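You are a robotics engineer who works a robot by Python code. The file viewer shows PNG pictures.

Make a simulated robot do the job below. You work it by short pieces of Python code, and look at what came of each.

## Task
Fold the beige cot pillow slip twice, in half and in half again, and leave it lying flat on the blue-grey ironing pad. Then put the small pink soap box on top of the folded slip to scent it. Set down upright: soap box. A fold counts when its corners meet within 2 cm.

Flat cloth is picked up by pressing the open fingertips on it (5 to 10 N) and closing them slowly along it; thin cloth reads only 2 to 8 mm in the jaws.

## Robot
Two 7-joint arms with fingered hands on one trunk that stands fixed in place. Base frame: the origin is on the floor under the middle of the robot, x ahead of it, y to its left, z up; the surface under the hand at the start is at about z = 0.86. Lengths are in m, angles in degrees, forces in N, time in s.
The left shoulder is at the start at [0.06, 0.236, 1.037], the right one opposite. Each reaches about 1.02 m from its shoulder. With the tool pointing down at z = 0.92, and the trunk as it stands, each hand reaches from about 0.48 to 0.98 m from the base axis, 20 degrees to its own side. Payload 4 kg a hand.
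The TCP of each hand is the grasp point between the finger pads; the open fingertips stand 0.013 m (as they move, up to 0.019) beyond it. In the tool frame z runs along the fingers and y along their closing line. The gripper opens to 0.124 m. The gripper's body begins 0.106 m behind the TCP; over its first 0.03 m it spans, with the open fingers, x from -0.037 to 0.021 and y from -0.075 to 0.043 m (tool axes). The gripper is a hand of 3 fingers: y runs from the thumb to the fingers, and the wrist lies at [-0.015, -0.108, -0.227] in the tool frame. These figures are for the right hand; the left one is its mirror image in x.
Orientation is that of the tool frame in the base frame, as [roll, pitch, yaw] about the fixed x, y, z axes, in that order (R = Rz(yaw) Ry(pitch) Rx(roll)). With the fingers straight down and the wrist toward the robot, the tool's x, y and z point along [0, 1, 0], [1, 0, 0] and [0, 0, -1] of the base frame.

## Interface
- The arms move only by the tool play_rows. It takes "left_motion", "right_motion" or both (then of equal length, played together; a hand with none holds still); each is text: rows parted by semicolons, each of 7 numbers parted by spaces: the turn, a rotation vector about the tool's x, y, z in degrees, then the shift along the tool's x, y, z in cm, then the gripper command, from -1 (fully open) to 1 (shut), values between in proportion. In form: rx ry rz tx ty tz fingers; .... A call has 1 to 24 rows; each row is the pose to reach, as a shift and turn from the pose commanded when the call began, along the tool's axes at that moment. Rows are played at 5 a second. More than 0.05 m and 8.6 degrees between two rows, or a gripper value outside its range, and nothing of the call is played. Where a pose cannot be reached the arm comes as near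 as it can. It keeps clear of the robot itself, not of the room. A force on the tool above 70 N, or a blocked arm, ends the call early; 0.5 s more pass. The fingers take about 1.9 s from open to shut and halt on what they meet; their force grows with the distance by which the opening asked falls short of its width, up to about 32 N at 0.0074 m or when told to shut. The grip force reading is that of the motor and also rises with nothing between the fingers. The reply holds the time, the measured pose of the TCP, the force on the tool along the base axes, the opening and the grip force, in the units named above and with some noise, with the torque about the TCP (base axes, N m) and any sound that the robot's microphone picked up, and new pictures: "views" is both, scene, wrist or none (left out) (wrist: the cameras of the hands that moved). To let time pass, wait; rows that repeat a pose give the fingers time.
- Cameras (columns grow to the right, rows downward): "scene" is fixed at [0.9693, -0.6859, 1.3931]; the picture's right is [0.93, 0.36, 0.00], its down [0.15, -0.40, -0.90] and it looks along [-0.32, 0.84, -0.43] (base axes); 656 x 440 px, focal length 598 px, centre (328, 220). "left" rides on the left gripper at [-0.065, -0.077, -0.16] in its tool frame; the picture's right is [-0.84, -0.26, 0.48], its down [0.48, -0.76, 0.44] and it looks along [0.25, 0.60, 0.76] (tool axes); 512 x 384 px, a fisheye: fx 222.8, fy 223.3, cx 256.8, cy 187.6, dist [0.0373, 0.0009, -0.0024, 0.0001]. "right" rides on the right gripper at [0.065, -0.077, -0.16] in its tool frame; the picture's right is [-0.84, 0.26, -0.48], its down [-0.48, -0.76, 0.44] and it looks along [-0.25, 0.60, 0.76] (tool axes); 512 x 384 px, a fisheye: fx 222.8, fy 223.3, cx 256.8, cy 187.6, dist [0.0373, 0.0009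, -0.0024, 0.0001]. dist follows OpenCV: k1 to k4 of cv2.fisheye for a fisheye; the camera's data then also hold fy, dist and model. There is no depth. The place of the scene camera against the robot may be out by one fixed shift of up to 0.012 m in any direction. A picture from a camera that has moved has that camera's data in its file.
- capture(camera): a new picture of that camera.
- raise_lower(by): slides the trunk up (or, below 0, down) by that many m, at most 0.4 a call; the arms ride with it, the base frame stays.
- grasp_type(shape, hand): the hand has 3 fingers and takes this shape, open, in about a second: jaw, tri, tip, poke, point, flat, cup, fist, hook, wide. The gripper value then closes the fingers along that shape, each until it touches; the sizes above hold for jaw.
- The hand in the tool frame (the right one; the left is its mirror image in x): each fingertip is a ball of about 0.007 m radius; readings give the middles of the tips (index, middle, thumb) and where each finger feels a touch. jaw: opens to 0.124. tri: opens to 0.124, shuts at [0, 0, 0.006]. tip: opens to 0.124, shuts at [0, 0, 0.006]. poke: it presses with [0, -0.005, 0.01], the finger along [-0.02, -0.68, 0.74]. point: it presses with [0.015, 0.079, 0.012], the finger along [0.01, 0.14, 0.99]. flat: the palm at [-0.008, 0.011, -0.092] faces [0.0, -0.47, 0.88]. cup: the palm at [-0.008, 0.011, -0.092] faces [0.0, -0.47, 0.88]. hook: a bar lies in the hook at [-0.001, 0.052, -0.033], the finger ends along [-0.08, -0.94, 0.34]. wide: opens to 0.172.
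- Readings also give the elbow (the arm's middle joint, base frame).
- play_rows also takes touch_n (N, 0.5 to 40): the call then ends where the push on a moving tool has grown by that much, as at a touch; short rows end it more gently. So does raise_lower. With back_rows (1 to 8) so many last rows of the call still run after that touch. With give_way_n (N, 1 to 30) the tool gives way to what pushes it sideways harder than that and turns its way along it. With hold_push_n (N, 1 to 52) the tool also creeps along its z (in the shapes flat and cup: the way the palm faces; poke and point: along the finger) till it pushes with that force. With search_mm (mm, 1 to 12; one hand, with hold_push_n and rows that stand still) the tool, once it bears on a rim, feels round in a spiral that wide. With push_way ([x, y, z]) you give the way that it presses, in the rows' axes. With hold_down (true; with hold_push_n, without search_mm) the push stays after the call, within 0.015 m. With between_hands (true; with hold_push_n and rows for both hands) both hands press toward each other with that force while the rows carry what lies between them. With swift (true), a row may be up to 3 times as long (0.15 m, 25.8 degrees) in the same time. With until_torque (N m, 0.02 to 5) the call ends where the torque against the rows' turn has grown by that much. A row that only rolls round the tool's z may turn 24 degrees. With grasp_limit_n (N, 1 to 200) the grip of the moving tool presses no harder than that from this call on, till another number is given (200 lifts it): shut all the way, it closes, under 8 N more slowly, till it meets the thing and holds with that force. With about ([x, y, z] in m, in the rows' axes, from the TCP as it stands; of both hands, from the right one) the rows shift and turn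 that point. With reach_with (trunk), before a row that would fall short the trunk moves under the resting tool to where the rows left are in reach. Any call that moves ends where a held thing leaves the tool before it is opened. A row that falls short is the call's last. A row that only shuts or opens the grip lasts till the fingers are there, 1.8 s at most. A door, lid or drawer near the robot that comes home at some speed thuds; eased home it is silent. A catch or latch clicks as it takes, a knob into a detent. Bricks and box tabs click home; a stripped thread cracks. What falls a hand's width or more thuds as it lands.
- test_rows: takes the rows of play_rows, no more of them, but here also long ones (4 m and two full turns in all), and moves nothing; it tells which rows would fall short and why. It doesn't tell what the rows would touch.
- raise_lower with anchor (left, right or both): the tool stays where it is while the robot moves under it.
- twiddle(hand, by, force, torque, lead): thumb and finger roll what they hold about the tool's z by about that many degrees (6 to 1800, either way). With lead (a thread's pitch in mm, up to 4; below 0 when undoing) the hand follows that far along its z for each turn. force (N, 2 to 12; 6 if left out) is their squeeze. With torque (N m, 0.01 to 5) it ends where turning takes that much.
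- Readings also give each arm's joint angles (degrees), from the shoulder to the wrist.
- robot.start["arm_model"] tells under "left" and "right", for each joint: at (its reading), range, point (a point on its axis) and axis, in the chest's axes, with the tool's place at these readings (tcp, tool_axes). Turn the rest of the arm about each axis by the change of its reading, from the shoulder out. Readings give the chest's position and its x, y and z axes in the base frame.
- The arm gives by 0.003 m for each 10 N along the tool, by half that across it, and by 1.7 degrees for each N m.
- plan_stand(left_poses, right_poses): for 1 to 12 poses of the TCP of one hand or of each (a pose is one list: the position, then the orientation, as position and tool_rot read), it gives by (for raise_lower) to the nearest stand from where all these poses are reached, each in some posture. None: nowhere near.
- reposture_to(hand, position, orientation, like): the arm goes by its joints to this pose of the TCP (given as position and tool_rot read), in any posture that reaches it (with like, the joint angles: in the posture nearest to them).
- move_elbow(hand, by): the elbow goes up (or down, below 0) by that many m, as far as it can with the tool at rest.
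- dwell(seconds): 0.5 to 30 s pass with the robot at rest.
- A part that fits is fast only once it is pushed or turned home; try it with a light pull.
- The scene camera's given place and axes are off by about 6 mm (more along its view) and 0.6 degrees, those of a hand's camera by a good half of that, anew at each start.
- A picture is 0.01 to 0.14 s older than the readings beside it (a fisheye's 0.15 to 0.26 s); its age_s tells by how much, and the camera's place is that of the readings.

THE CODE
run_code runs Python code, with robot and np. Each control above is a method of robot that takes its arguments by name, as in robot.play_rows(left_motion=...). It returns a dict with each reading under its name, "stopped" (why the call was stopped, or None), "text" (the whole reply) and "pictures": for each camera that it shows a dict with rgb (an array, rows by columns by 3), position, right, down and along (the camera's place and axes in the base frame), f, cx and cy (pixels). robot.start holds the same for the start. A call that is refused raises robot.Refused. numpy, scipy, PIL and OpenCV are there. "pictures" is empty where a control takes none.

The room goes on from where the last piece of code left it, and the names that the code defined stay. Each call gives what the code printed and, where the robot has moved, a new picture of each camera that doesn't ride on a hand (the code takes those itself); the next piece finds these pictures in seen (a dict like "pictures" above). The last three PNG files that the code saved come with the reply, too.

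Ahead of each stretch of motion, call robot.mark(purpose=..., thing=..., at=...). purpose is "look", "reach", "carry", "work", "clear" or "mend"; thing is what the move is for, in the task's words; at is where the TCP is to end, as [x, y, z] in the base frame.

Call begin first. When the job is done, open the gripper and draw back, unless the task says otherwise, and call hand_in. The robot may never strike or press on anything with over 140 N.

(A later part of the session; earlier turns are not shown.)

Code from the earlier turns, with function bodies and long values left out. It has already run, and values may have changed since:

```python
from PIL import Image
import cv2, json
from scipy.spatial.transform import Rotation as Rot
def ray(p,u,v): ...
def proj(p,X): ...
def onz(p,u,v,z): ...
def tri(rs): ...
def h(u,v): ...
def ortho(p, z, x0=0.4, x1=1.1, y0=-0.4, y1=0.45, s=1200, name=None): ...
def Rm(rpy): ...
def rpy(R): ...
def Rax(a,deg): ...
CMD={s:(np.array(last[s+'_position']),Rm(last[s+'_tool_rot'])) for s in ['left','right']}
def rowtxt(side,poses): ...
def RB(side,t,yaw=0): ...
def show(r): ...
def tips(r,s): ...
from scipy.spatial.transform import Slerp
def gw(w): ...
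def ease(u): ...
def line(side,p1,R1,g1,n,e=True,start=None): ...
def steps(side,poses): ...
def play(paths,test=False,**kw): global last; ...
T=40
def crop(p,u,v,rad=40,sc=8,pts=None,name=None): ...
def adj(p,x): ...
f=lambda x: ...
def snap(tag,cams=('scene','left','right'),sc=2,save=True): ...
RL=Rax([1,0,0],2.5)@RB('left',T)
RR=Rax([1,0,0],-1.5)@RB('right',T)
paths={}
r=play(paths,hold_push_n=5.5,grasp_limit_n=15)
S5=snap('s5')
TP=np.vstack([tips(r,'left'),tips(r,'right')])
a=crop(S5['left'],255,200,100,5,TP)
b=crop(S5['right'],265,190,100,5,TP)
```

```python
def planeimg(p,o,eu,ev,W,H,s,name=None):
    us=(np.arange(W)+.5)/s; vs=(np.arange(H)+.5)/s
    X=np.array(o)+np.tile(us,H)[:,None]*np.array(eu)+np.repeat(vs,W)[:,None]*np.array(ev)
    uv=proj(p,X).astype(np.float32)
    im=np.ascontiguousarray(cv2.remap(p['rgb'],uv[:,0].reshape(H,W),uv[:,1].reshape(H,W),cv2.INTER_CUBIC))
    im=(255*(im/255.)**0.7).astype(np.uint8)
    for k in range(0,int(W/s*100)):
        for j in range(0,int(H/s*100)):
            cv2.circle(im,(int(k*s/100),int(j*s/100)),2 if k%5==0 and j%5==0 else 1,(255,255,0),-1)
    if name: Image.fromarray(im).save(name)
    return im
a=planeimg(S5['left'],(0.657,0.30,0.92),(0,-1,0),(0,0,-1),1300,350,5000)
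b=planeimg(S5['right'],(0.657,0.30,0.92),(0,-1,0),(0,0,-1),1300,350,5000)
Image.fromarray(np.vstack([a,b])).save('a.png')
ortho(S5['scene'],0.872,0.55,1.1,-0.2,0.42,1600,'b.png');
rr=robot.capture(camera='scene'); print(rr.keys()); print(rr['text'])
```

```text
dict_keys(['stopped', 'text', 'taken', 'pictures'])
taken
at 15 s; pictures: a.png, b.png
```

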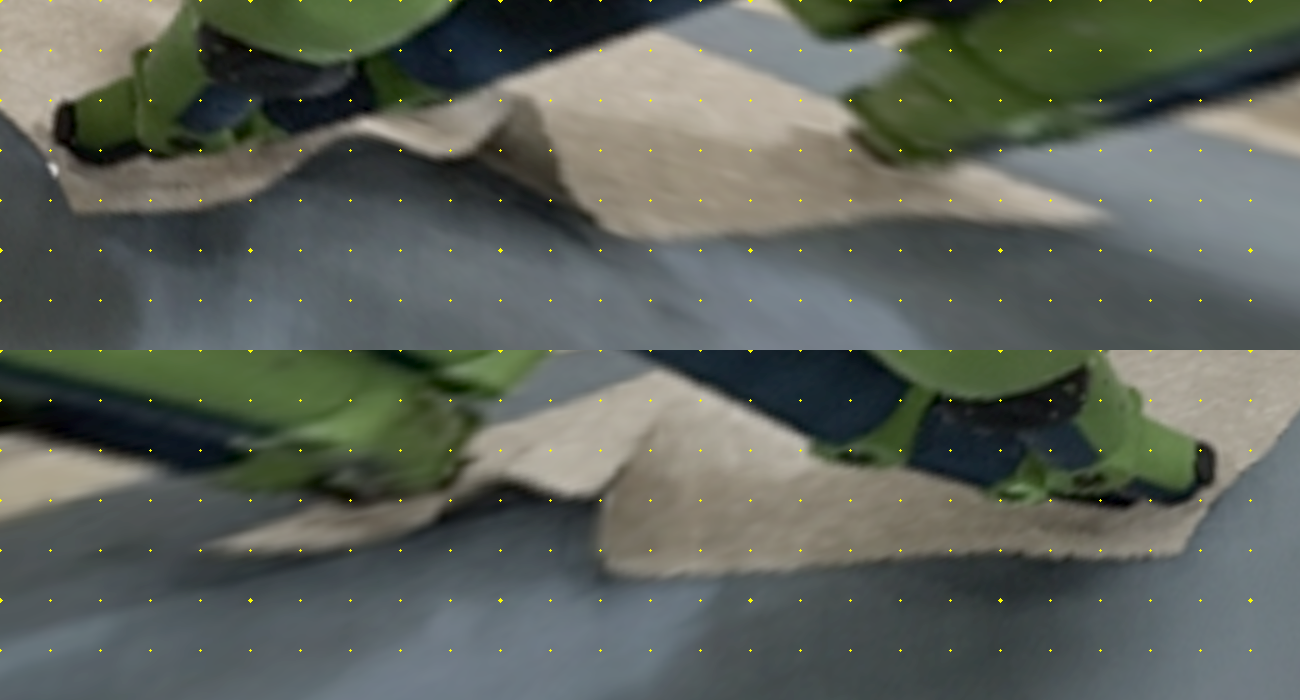

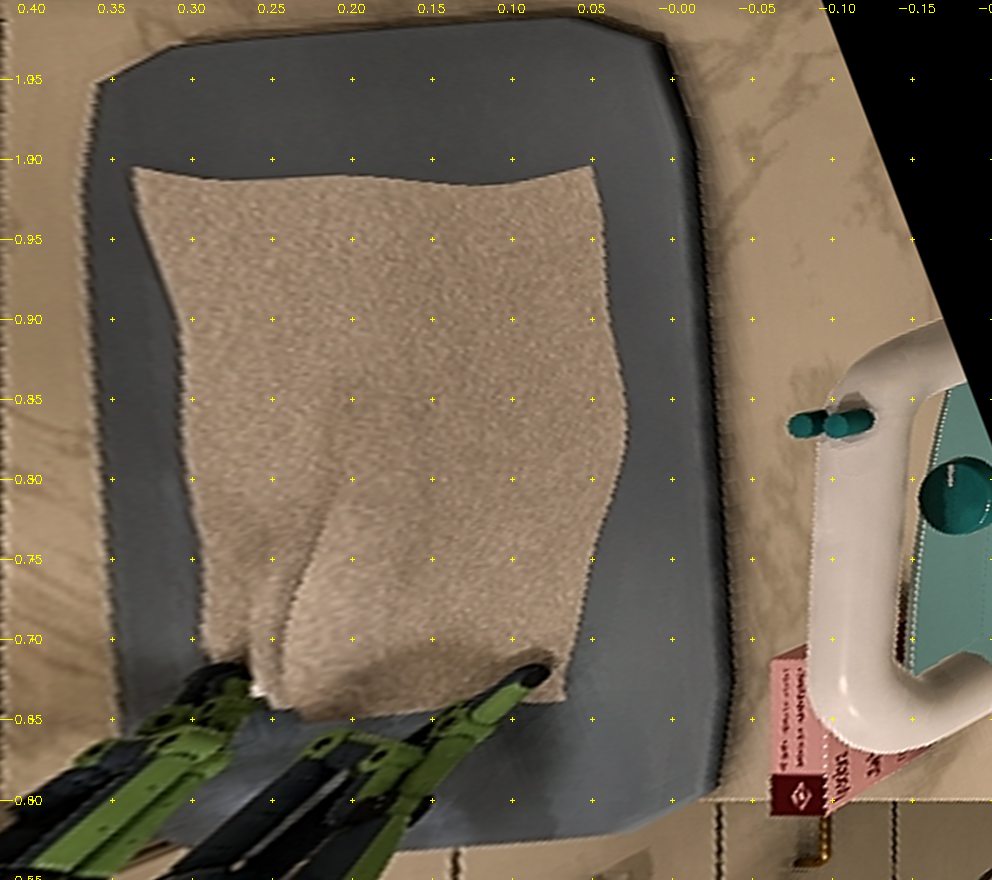

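```python
robot.mark(purpose='mend',thing='beige cot pillow slip: spread the near edge flat again',at=[0.674,0.087,0.886])
paths={}
W=0.074
for s,sg,dy in [('left',1,-0.001),('right',-1,0.0)]:
    p0,R0=CMD[s]; R1=Rax([1,0,0],sg*0.3)@RB(s,T)
    sl=Slerp([0,1],Rot.from_matrix([R0,R1])); n=9; ps=[]
    for k in range(1,n+1):
        u=k/n
        ps.append((p0+np.array([-0.004*u,dy*u,-0.001]),sl(min(1,u*1.5)).as_matrix(),gw(W*u)))
    ps+=[ps[-1]]*3
    paths[s]=ps
r=play(paths,hold_push_n=4); print(r['text'])
print(tips(r,'left').round(4),tips(r,'right').round(4))
S6=snap('s6')
```

```text
time_s: 20.3
left_position: [0.6742, 0.2557, 0.8834]
left_tool_rot: [-179.8, -39.7, 0.0]
left_contact_force: [-0.3, 1.7, 4.4]
left_mean force: [-0.53, 1.29, 4.35]
left_torque: [0.01, -0.01, -0.06]
left_width: 0.0482
left_grasp_force: 1.7
left_shape: tip
left_fingertips: [[0.0005, 0.0262, 0.0032], [0.0079, -0.0058, -0.0672], [0.0009, -0.032, 0.0081]]
left_touch: [[-0.0038, 0.0255, 0.0113], -, [-0.0025, -0.0317, 0.0131]]
left_joint angles: [30.8, 30.0, 22.5, 111.8, 52.6, 21.0, -170.3]
left_elbow: [0.2661, 0.4422, 1.3084]
right_position: [0.6732, 0.0881, 0.8833]
right_tool_rot: [-179.8, 40.1, -179.8]
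right_contact_force: [0.8, 0.4, 3.7]
right_mean force: [0.05, -0.79, 5.62]
right_torque: [-0.03, -0.05, 0.02]
right_width: 0.0695
right_grasp_force: 0.0
right_shape: tip
right_fingertips: [[-0.0009, 0.0418, 0.0049], [-0.0085, -0.0069, -0.0599], [-0.001, -0.0437, 0.0064]]
right_touch: [[0.0029, 0.0424, 0.0127], -, -]
right_joint angles: [-44.9, 47.9, -27.4, 106.2, -61.3, -23.9, -10.4]
right_elbow: [0.2969, -0.1208, 1.3363]
left joints allow a turn about the tool's z of: [240.0, -150.0]
right joints allow a turn about the tool's z of: [360.0, 0.0]
trunk travel left (down, up): [-0.401, 0.189]
chest position: [0.0019, 0.0011, 1.0376]
chest axes: [[1.0, 0.0001, -0.0017], [-0.0001, 1.0, -0.0012], [0.0017, 0.0012, 1.0]]
[[0.6767 0.2295 0.8812]
 [0.6373 0.2613 0.9402]
 [0.68   0.2877 0.8778]] [[0.677  0.1299 0.88  ]
 [0.6411 0.0813 0.9346]
 [0.6781 0.0444 0.8792]]
at 20 s; pictures: scene, s6_scene.png, s6_left.png, s6_right.png
```

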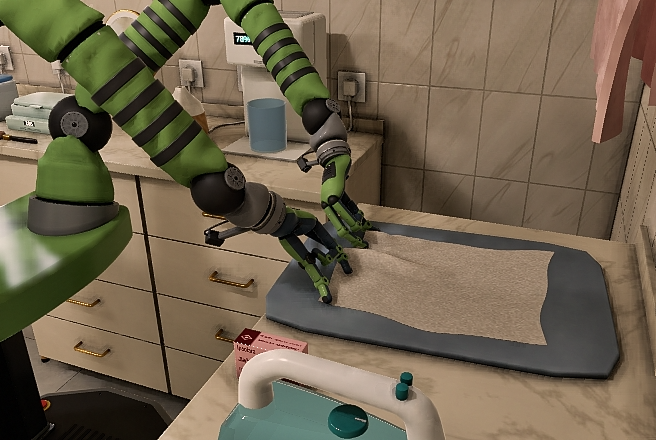

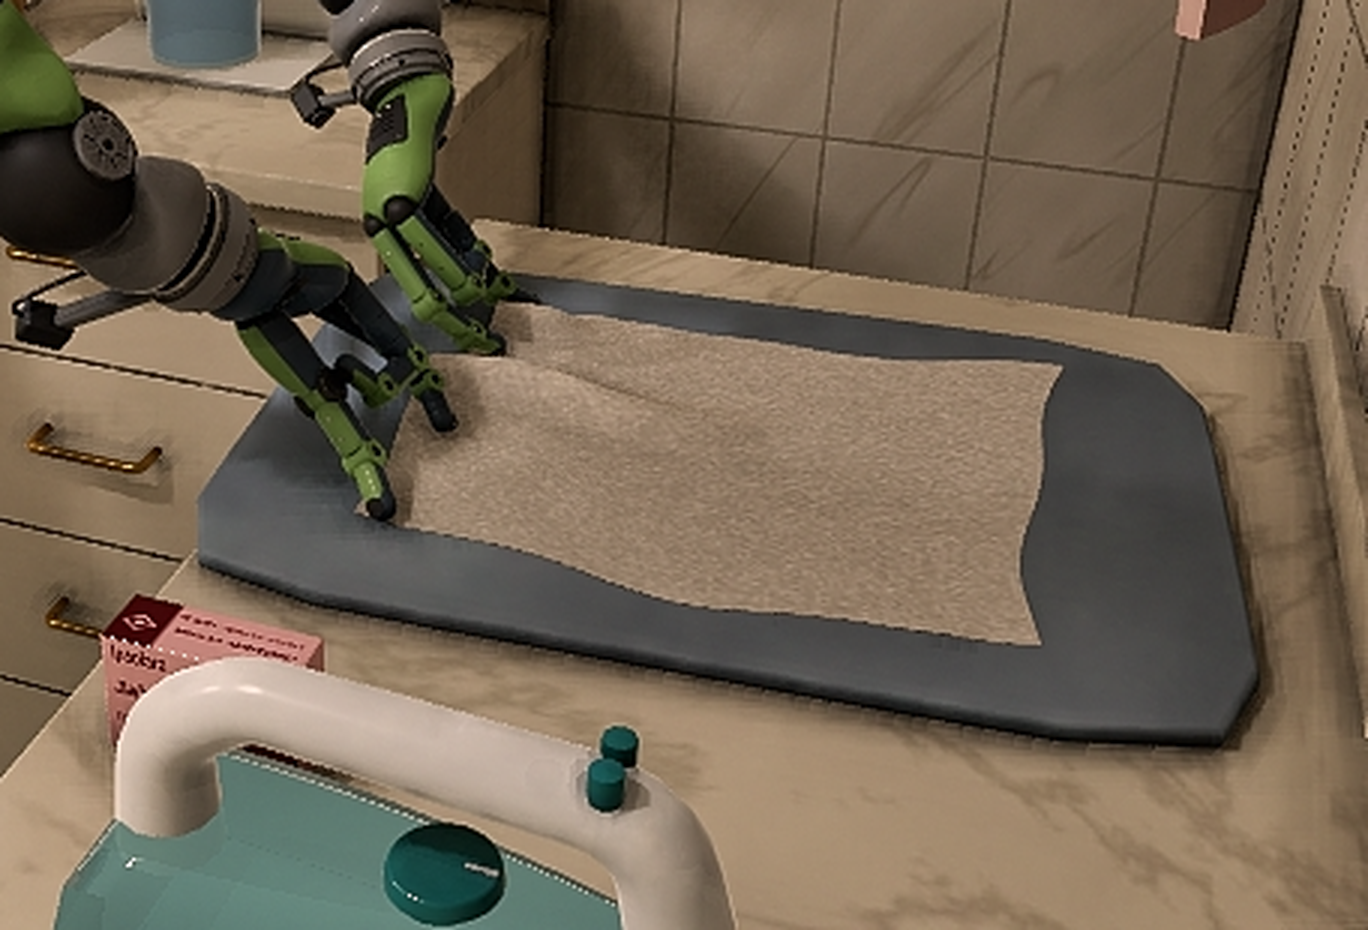

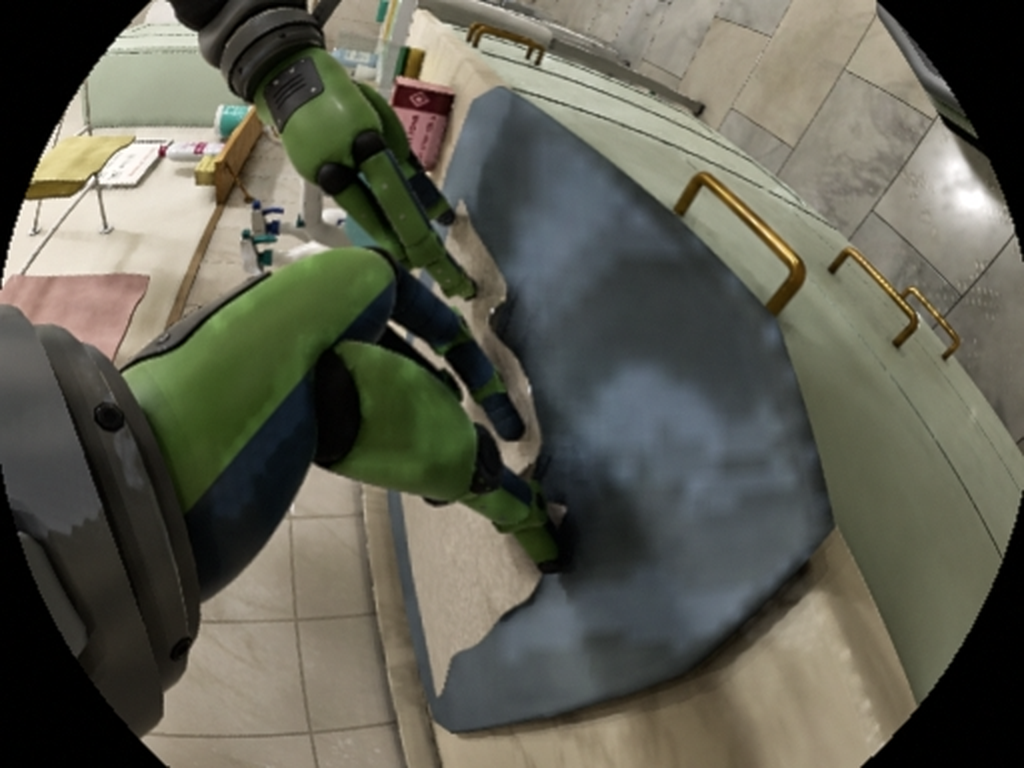

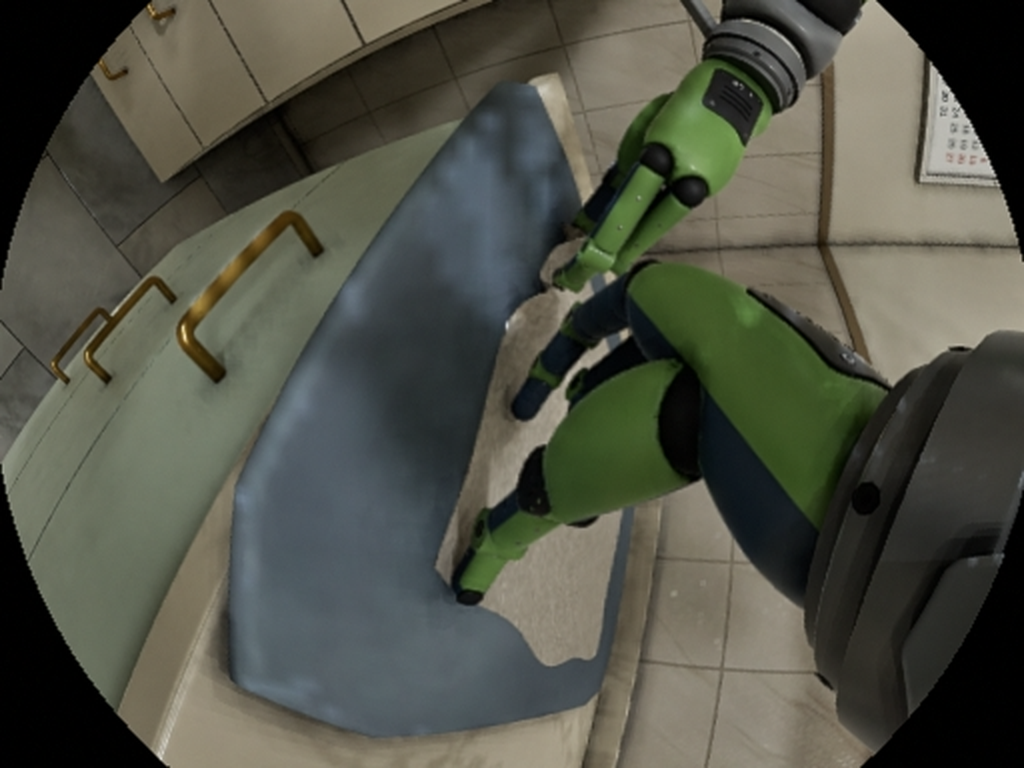

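```python
TP=np.vstack([tips(r,'left'),tips(r,'right')])
def gam(a,g=0.65): return (255*(a/255.)**g).astype(np.uint8)
a=gam(crop(S6['left'],255,200,100,5,TP));b=gam(crop(S6['right'],265,210,100,5,TP))
Image.fromarray(np.hstack([a,b])).save('a.png')
a=planeimg(S6['left'],(0.657,0.32,0.92),(0,-1,0),(0,0,-1),1500,350,5000)
b=planeimg(S6['right'],(0.657,0.32,0.92),(0,-1,0),(0,0,-1),1500,350,5000)
Image.fromarray(np.vstack([a,b])).save('b.png')
Image.fromarray(gam(crop(S6['scene'],370,265,65,8,TP))).save('c.png')
```

```text
at 20 s; pictures: a.png, b.png, c.png
```

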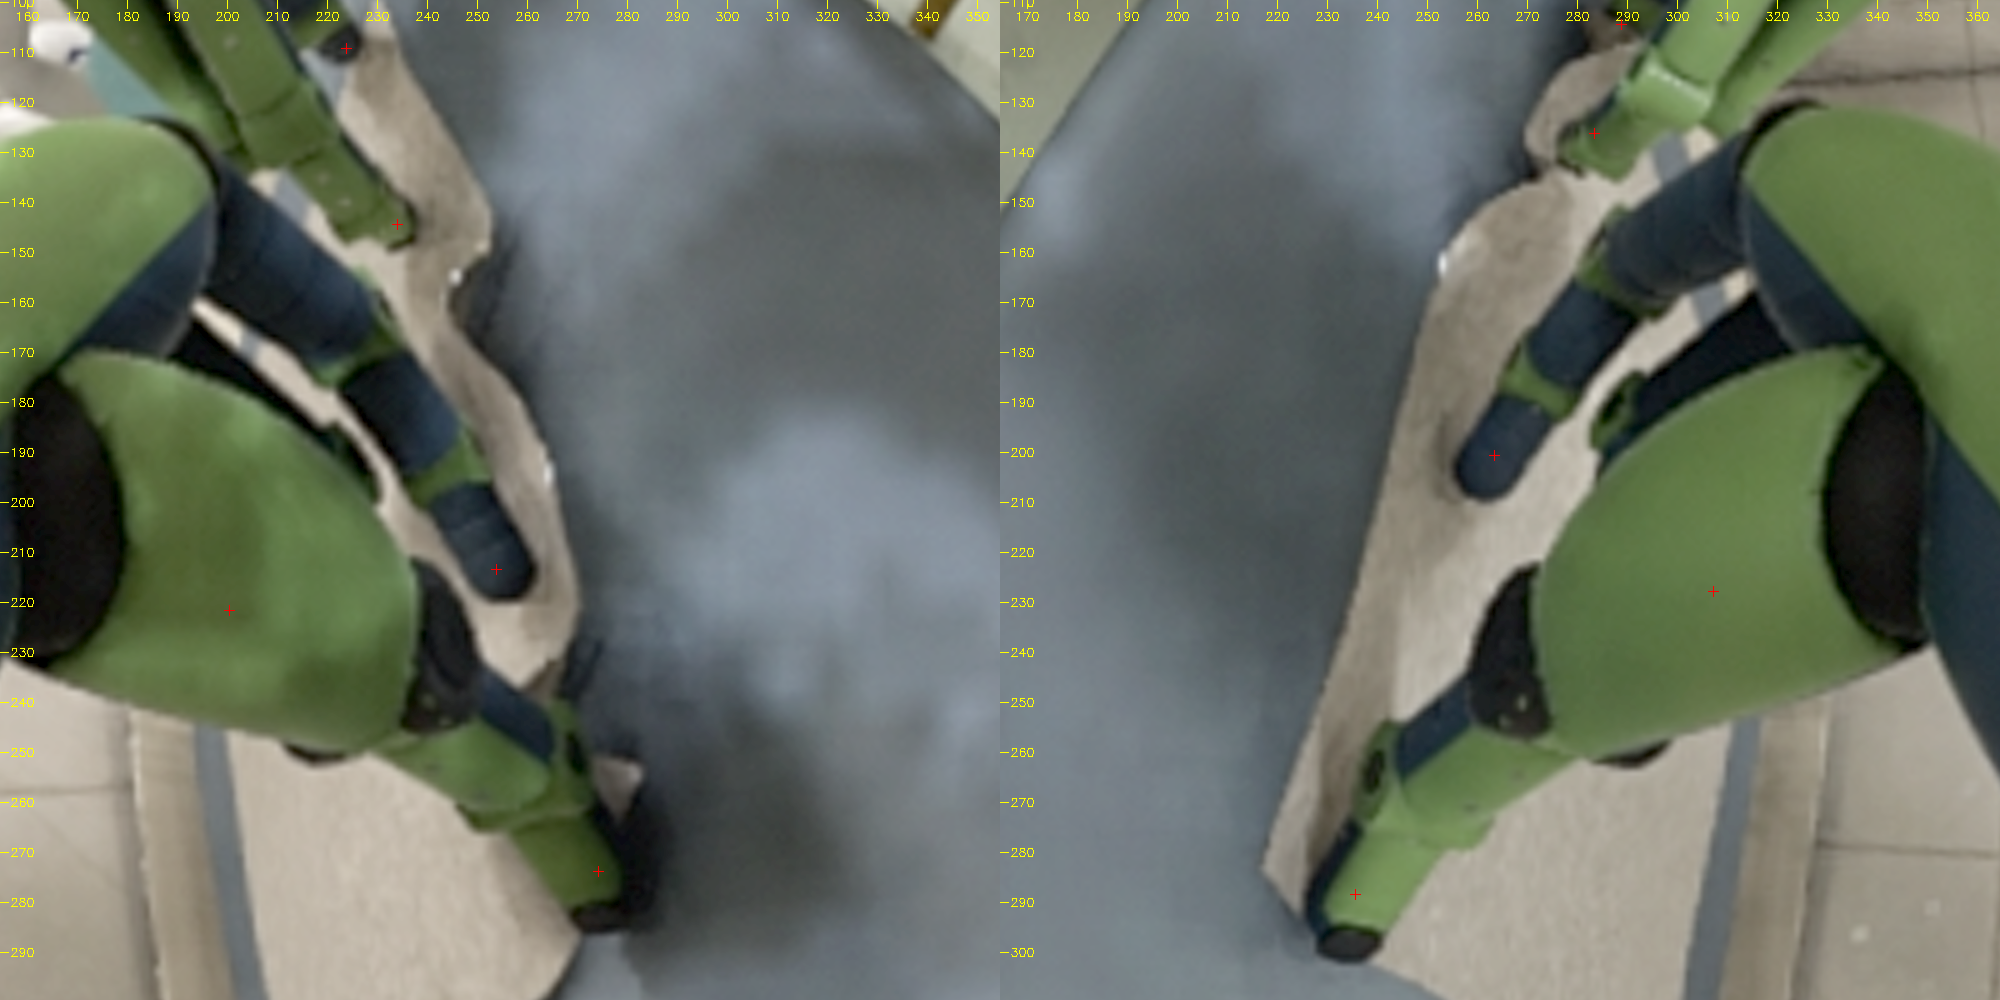

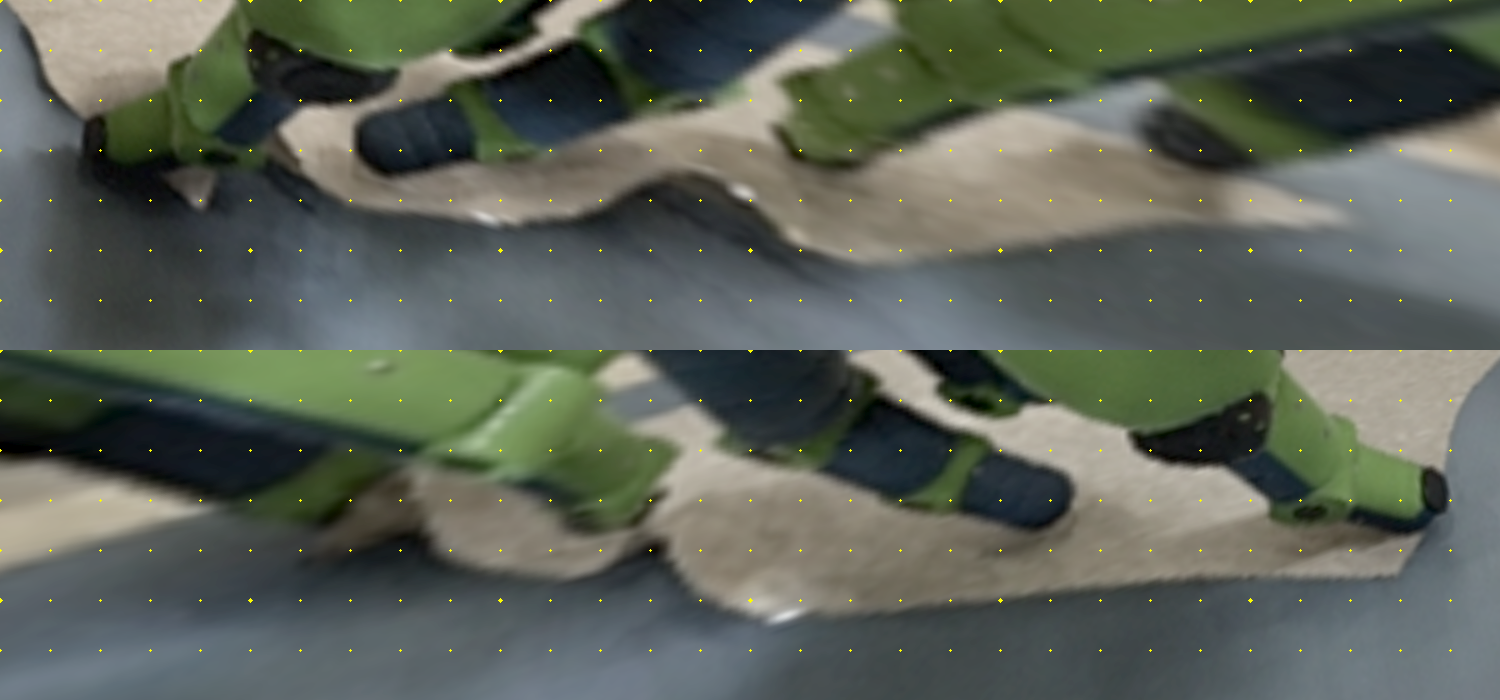

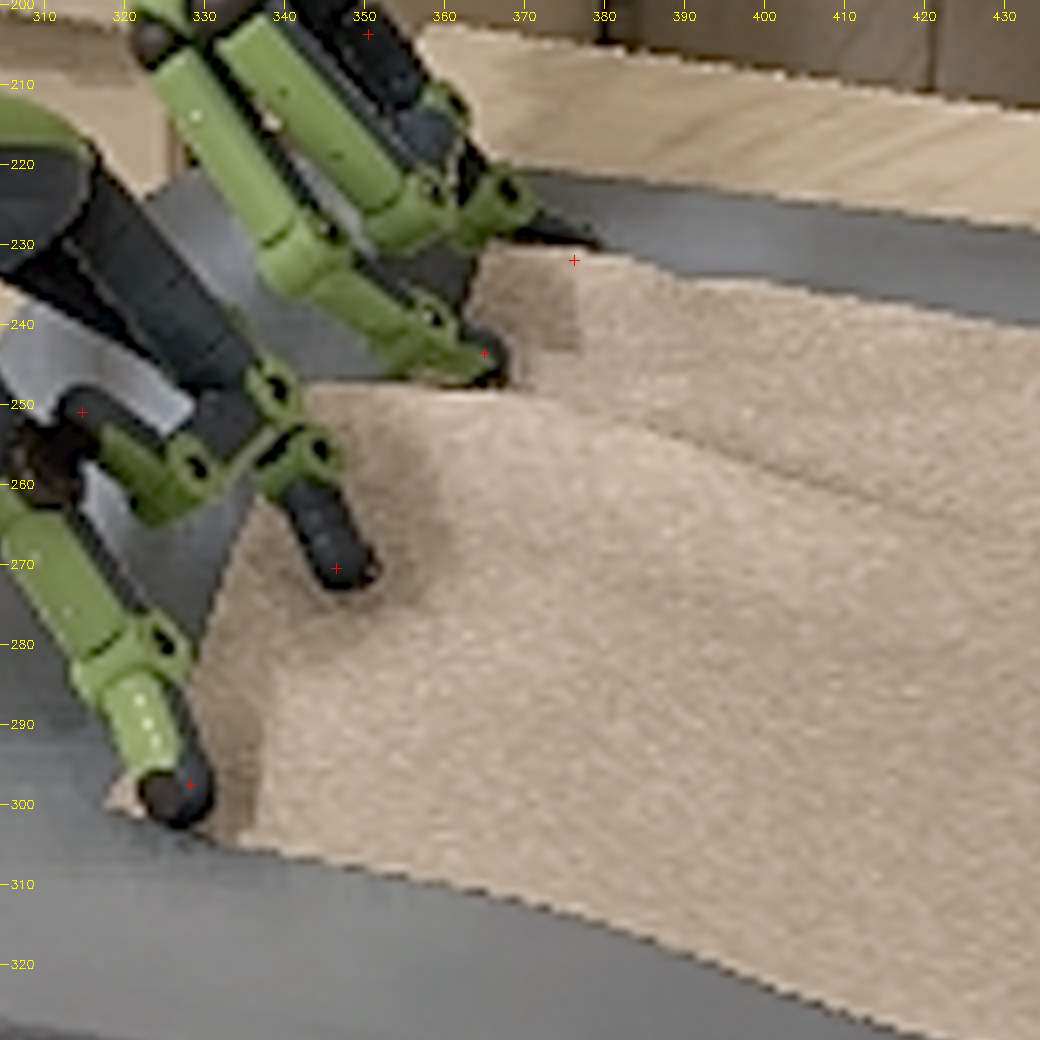

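```python
robot.mark(purpose='work',thing='beige cot pillow slip: pinch up both near corners',at=[0.674,0.105,0.884])
paths={}
for s,sg,w0,w1,dy,roll in [('left',1,0.048,0.028,-0.002,0.5),('right',-1,0.0695,0.040,0.007,1.5)]:
    p0,R0=CMD[s]; R1=Rax([1,0,0],sg*roll)@RB(s,T)
    sl=Slerp([0,1],Rot.from_matrix([R0,R1])); n=6; ps=[(p0,R0,gw(w0))]*3
    for k in range(1,n+1):
        u=k/n
        ps.append((p0+np.array([0,dy*u,0]),sl(min(1,u)).as_matrix(),gw(w0+(w1-w0)*u)))
    paths[s]=ps
r=play(paths,hold_push_n=6.5); print(r['text'])
print(tips(r,'left').round(4),tips(r,'right').round(4))
S7=snap('s7',save=False)
def views(S,r):
    TP=np.vstack([tips(r,'left'),tips(r,'right')])
    a=gam(crop(S['left'],255,210,110,4,TP));b=gam(crop(S['right'],260,210,110,4,TP))
    Image.fromarray(np.hstack([a,b])).save('a.png')
    Image.fromarray(gam(S['scene']['rgb'],0.8)).crop((200,130,656,440)).resize((456*3,310*3),Image.LANCZOS).save('b.png')
views(S7,r)
```

```text
time_s: 22.1
left_position: [0.6744, 0.2578, 0.8831]
left_tool_rot: [-180.0, -39.8, 0.0]
left_contact_force: [0.6, 1.7, 4.0]
left_torque: [-0.11, -0.01, 0.0]
left_width: 0.0511
left_grasp_force: 0.0
left_shape: tip
left_fingertips: [[0.0, 0.034, 0.005], [0.0084, -0.0053, -0.0602], [0.0002, -0.0331, 0.0067]]
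left_touch: [[-0.0028, 0.0335, 0.0134], -, [-0.0054, -0.0331, 0.0129]]
left_joint angles: [30.8, 29.9, 22.4, 111.6, 52.5, 21.3, -170.0]
left_elbow: [0.2661, 0.4422, 1.3084]
right_position: [0.6757, 0.0853, 0.8837]
right_tool_rot: [-179.5, 40.2, -179.8]
right_contact_force: [0.5, -0.4, 1.3]
right_torque: [0.04, 0.01, 0.04]
right_width: 0.0724
right_grasp_force: 0.1
right_shape: tip
right_fingertips: [[0.0007, 0.0435, 0.0047], [-0.0091, -0.006, -0.0576], [0.0012, -0.0454, 0.0049]]
right_touch: [[0.0028, 0.044, 0.0126], -, -]
right_joint angles: [-44.8, 47.7, -27.3, 106.2, -61.5, -23.6, -10.2]
right_elbow: [0.2971, -0.1215, 1.3372]
left joints allow a turn about the tool's z of: [240.0, -150.0]
right joints allow a turn about the tool's z of: [360.0, 0.0]
trunk travel left (down, up): [-0.401, 0.189]
chest position: [0.0021, 0.0009, 1.0374]
chest axes: [[1.0, -0.0001, -0.0019], [0.0001, 1.0, -0.001], [0.0019, 0.001, 1.0]]
stopped in row 1 (right hand): the held thing left the tool; the commanded pose is now the measured one
[[0.6776 0.2238 0.8793]
 [0.6423 0.2631 0.9347]
 [0.6788 0.2909 0.8781]] [[0.6783 0.1288 0.8794]
 [0.6455 0.0797 0.9336]
 [0.6778 0.0399 0.8795]]
at 22 s; pictures: scene, a.png, b.png
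```

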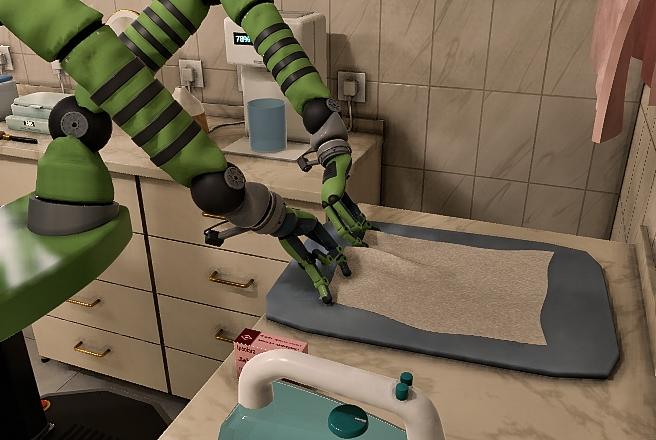

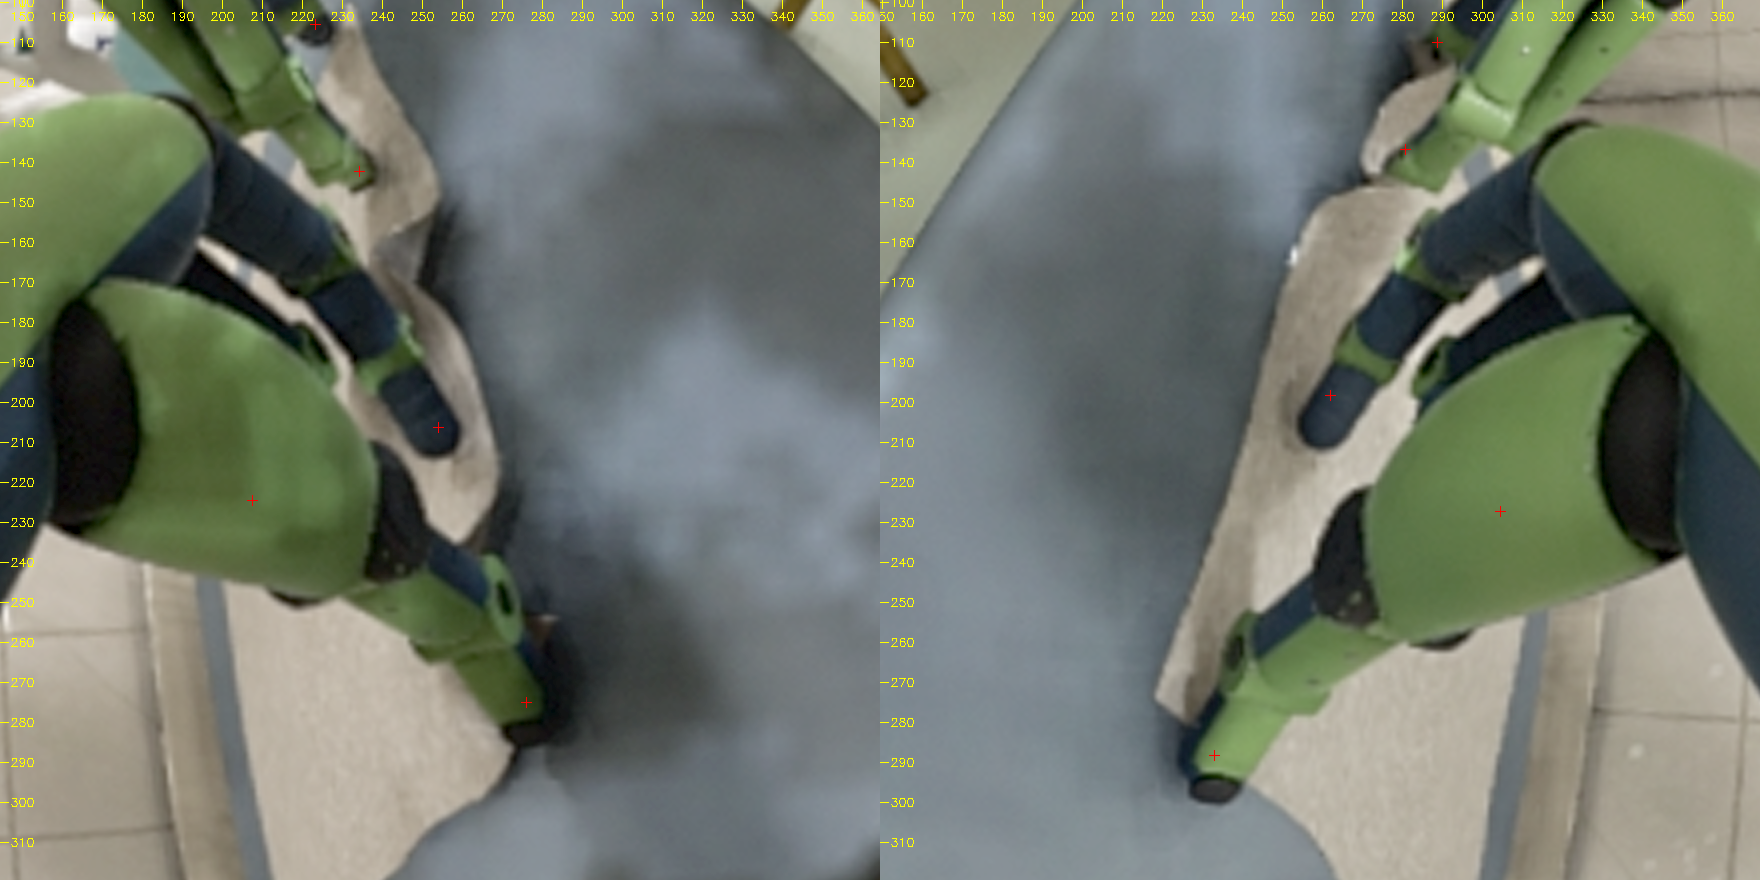

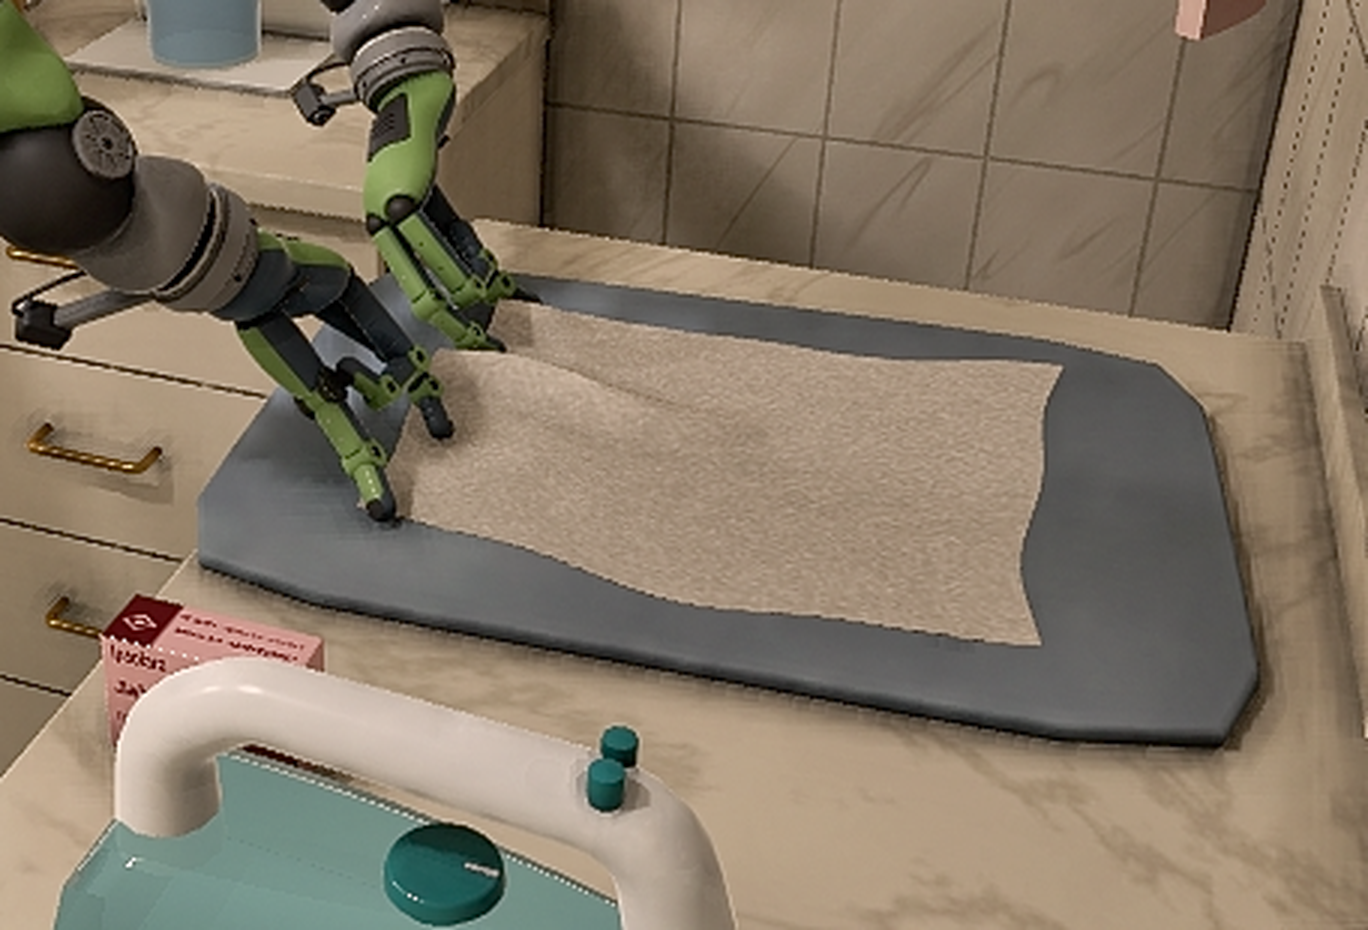

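```python
paths={}
for s,sg,w0,w1,dy,roll in [('left',1,0.051,0.028,-0.002,0.8),('right',-1,0.0724,0.040,0.005,1.5)]:
    p0,R0=CMD[s]; R1=Rax([1,0,0],sg*roll)@RB(s,T)
    sl=Slerp([0,1],Rot.from_matrix([R0,R1])); n=6; ps=[(p0,R0,gw(w0))]*3
    for k in range(1,n+1):
        u=k/n
        ps.append((p0+np.array([0,dy*u,0]),sl(min(1,u)).as_matrix(),gw(w0+(w1-w0)*u)))
    paths[s]=ps
r=play(paths,hold_push_n=6.5); print(r['text'])
print(tips(r,'left').round(4),tips(r,'right').round(4))
S8=snap('s8',save=False)
views(S8,r)
```

```text
time_s: 24.2
left_position: [0.677, 0.2585, 0.8837]
left_tool_rot: [-179.0, -39.9, -0.2]
left_contact_force: [1.1, -0.9, 3.8]
left_torque: [-0.03, -0.03, -0.02]
left_width: 0.0327
left_grasp_force: 0.1
left_shape: tip
left_fingertips: [[0.0005, 0.0229, 0.0049], [0.0095, -0.0049, -0.0611], [0.0, -0.0254, 0.0079]]
left_touch: [[-0.0032, 0.0232, 0.0128], -, [-0.0047, -0.0244, 0.0132]]
left_joint angles: [30.6, 29.9, 22.3, 111.7, 52.3, 20.6, -170.0]
left_elbow: [0.2643, 0.4444, 1.3072]
right_position: [0.6774, 0.0859, 0.8835]
right_tool_rot: [-178.5, 40.1, -179.1]
right_contact_force: [0.9, -1.4, 4.7]
right_torque: [0.06, -0.02, 0.05]
right_width: 0.0438
right_grasp_force: 0.1
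right_shape: tip
right_fingertips: [[-0.0004, 0.0257, 0.0028], [-0.009, -0.0054, -0.0624], [-0.0004, -0.0296, 0.008]]
right_touch: [[0.0029, 0.0255, 0.013], -, [0.0037, -0.0297, 0.0132]]
right_joint angles: [-44.5, 47.8, -26.8, 105.4, -62.9, -22.4, -9.2]
right_elbow: [0.2986, -0.1213, 1.3386]
left joints allow a turn about the tool's z of: [240.0, -150.0]
right joints allow a turn about the tool's z of: [360.0, 0.0]
trunk travel left (down, up): [-0.401, 0.189]
chest position: [0.002, 0.0008, 1.0375]
chest axes: [[1.0, -0.0002, -0.0018], [0.0002, 1.0, -0.0009], [0.0018, 0.0009, 1.0]]
stopped in row 8 (left hand): the held thing left the tool; the commanded pose is now the measured one
[[0.6807 0.2357 0.88  ]
 [0.6451 0.2624 0.9367]
 [0.6819 0.284  0.878 ]] [[0.6795 0.1116 0.8811]
 [0.6441 0.0816 0.9371]
 [0.6828 0.0562 0.8782]]
at 24 s; pictures: scene, a.png, b.png
```

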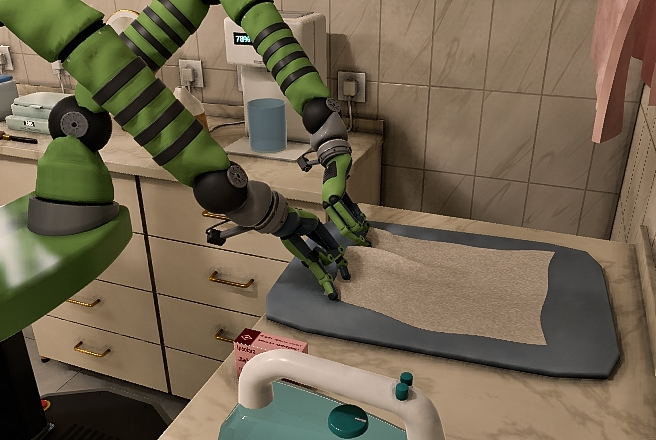

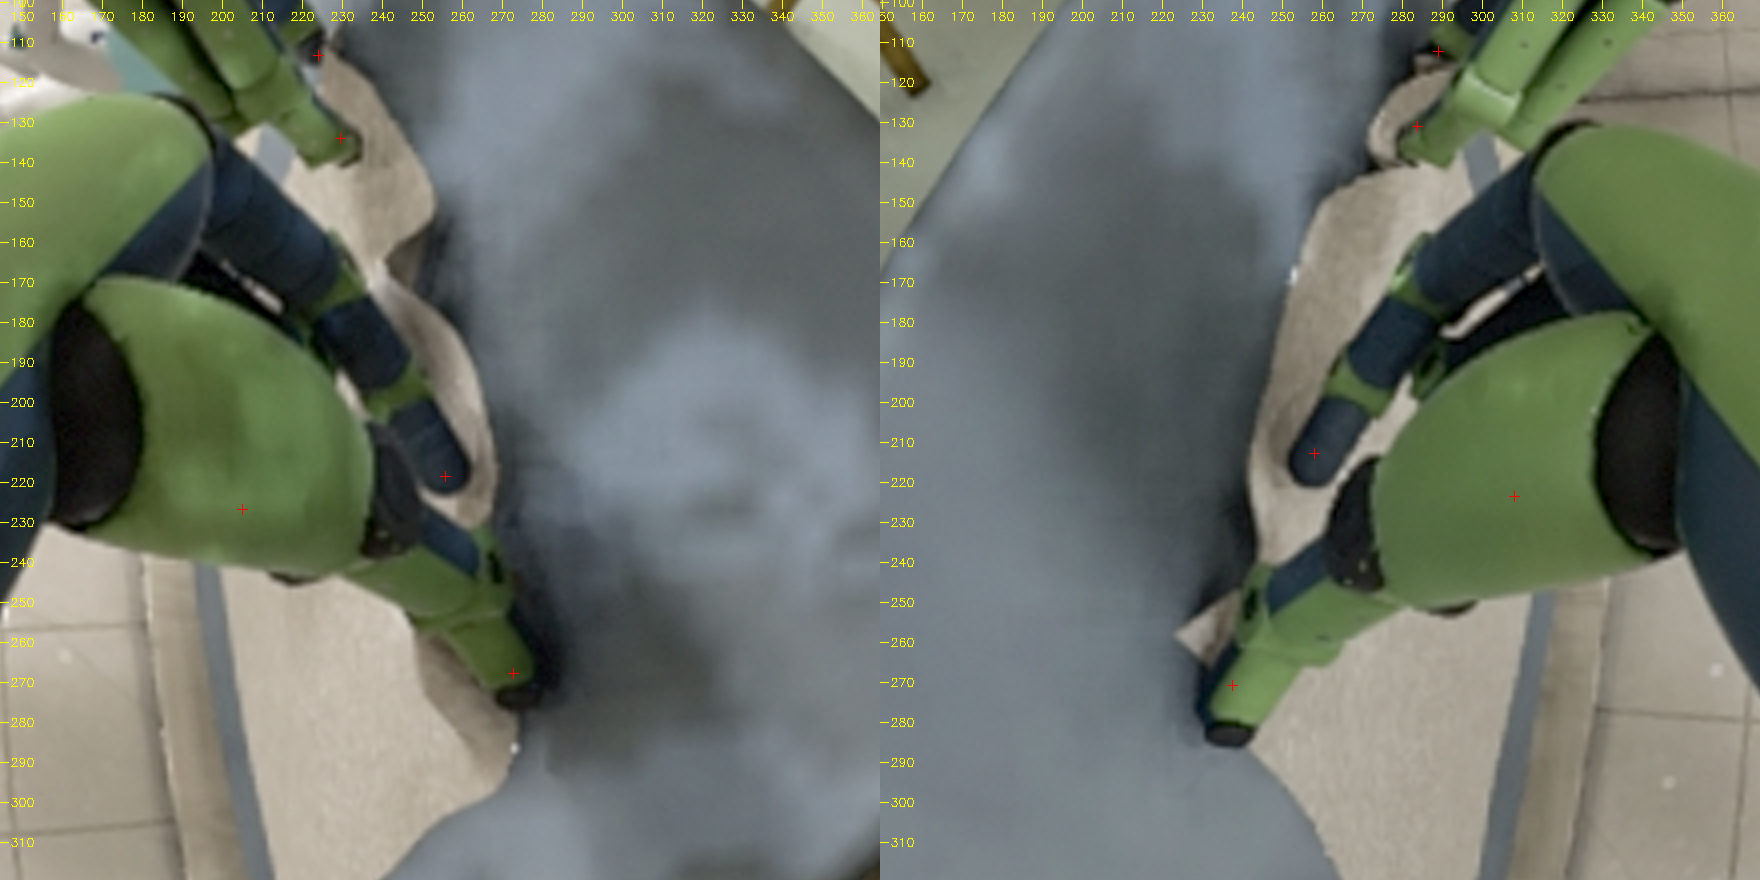

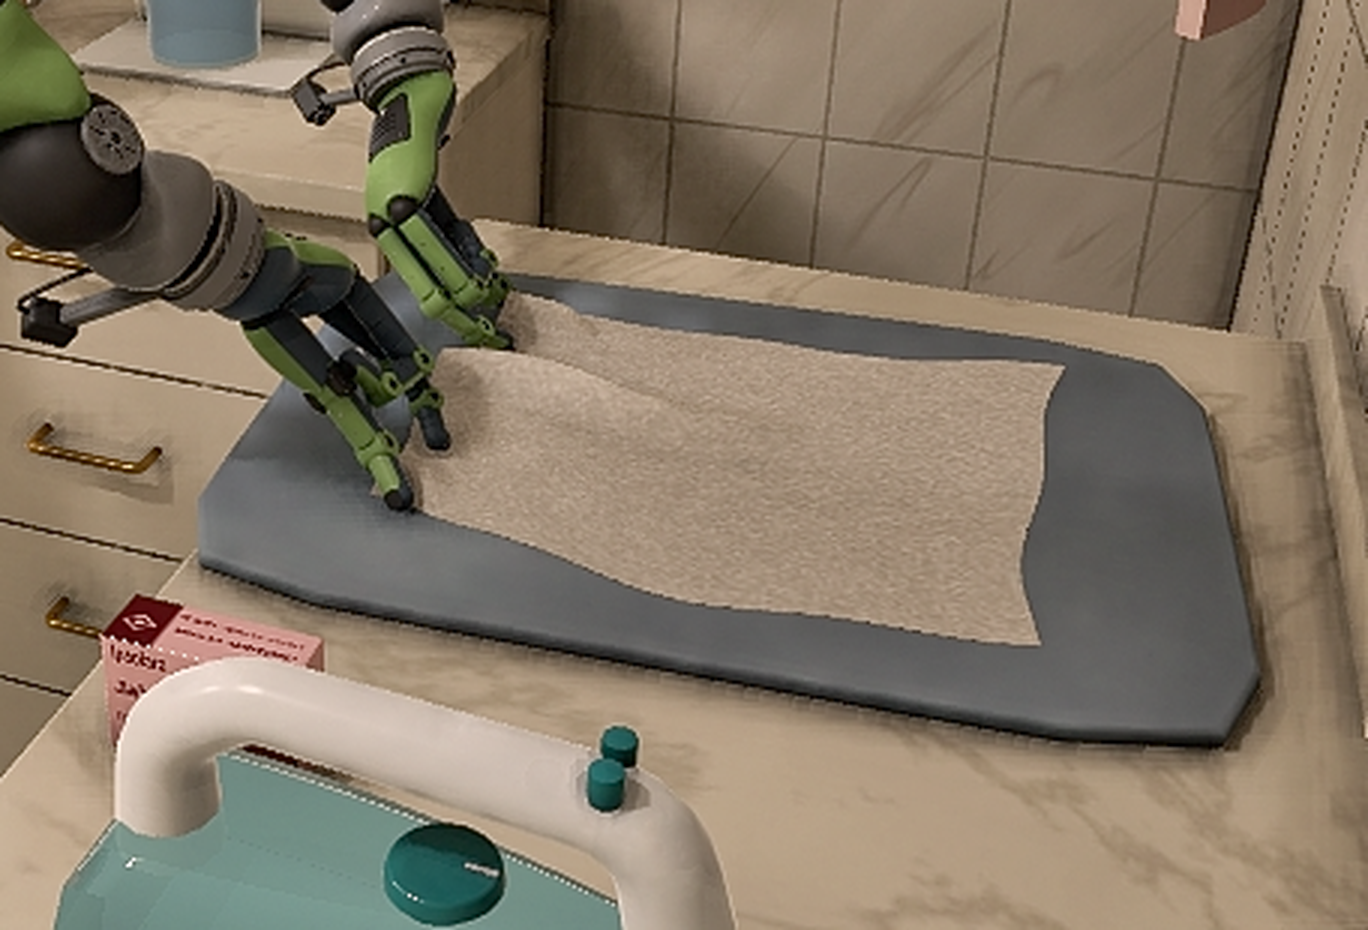

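```python
paths={}
for s,w0 in [('left',0.0327),('right',0.0438)]:
    p0,R0=CMD[s]; n=6; ps=[]
    for k in range(1,n+1):
        ps.append((p0,R0,gw(w0*(1-k/n))))
    ps+=[ps[-1]]*2
    paths[s]=ps
r=play(paths,hold_push_n=3); print(r['text'])
print(tips(r,'left').round(4),tips(r,'right').round(4))
S9=snap('s9',save=False)
views(S9,r)
```

```text
time_s: 25.7
left_position: [0.6767, 0.2623, 0.8829]
left_tool_rot: [-178.7, -39.9, -0.3]
left_contact_force: [0.1, 0.7, 2.3]
left_mean force: [-0.47, 3.77, 4.11]
left_torque: [0.0, 0.0, -0.05]
left_width: 0.0107
left_grasp_force: 10.6
left_shape: tip
left_fingertips: [[-0.0008, 0.0066, 0.0023], [0.0088, -0.0027, -0.066], [-0.0001, -0.011, 0.0077]]
left_touch: [-, -, [-0.0039, -0.01, 0.0131]]
left_joint angles: [30.6, 29.6, 22.1, 111.7, 52.1, 20.5, -169.8]
left_elbow: [0.2644, 0.4451, 1.3084]
right_position: [0.6768, 0.0847, 0.8846]
right_tool_rot: [-178.1, 40.0, -178.9]
right_contact_force: [0.1, 0.6, 1.9]
right_mean force: [-0.23, -2.85, 3.96]
right_torque: [-0.01, -0.03, 0.02]
right_width: 0.0297
right_grasp_force: 0.2
right_shape: tip
right_fingertips: [[0.0001, 0.0226, 0.004], [-0.009, -0.0054, -0.0624], [0.0, -0.0242, 0.0079]]
right_touch: [[0.0032, 0.0216, 0.0143], -, [0.0049, -0.0238, 0.0133]]
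right_joint angles: [-44.4, 47.6, -26.7, 105.5, -63.3, -22.1, -9.0]
right_elbow: [0.2978, -0.1209, 1.3397]
left joints allow a turn about the tool's z of: [240.0, -150.0]
right joints allow a turn about the tool's z of: [360.0, 0.0]
trunk travel left (down, up): [-0.401, 0.189]
chest position: [0.0021, 0.0011, 1.0375]
chest axes: [[1.0, 0.0, -0.0019], [0.0, 1.0, -0.0011], [0.0019, 0.0011, 1.0]]
stopped in row 2 (right hand): the held thing left the tool; the commanded pose is now the measured one
[[0.6776 0.2557 0.8805]
 [0.6411 0.2637 0.9392]
 [0.6815 0.2734 0.8771]] [[0.6793 0.1072 0.8809]
 [0.6436 0.0807 0.9383]
 [0.6818 0.0603 0.8792]]
at 26 s; pictures: scene, a.png, b.png
```

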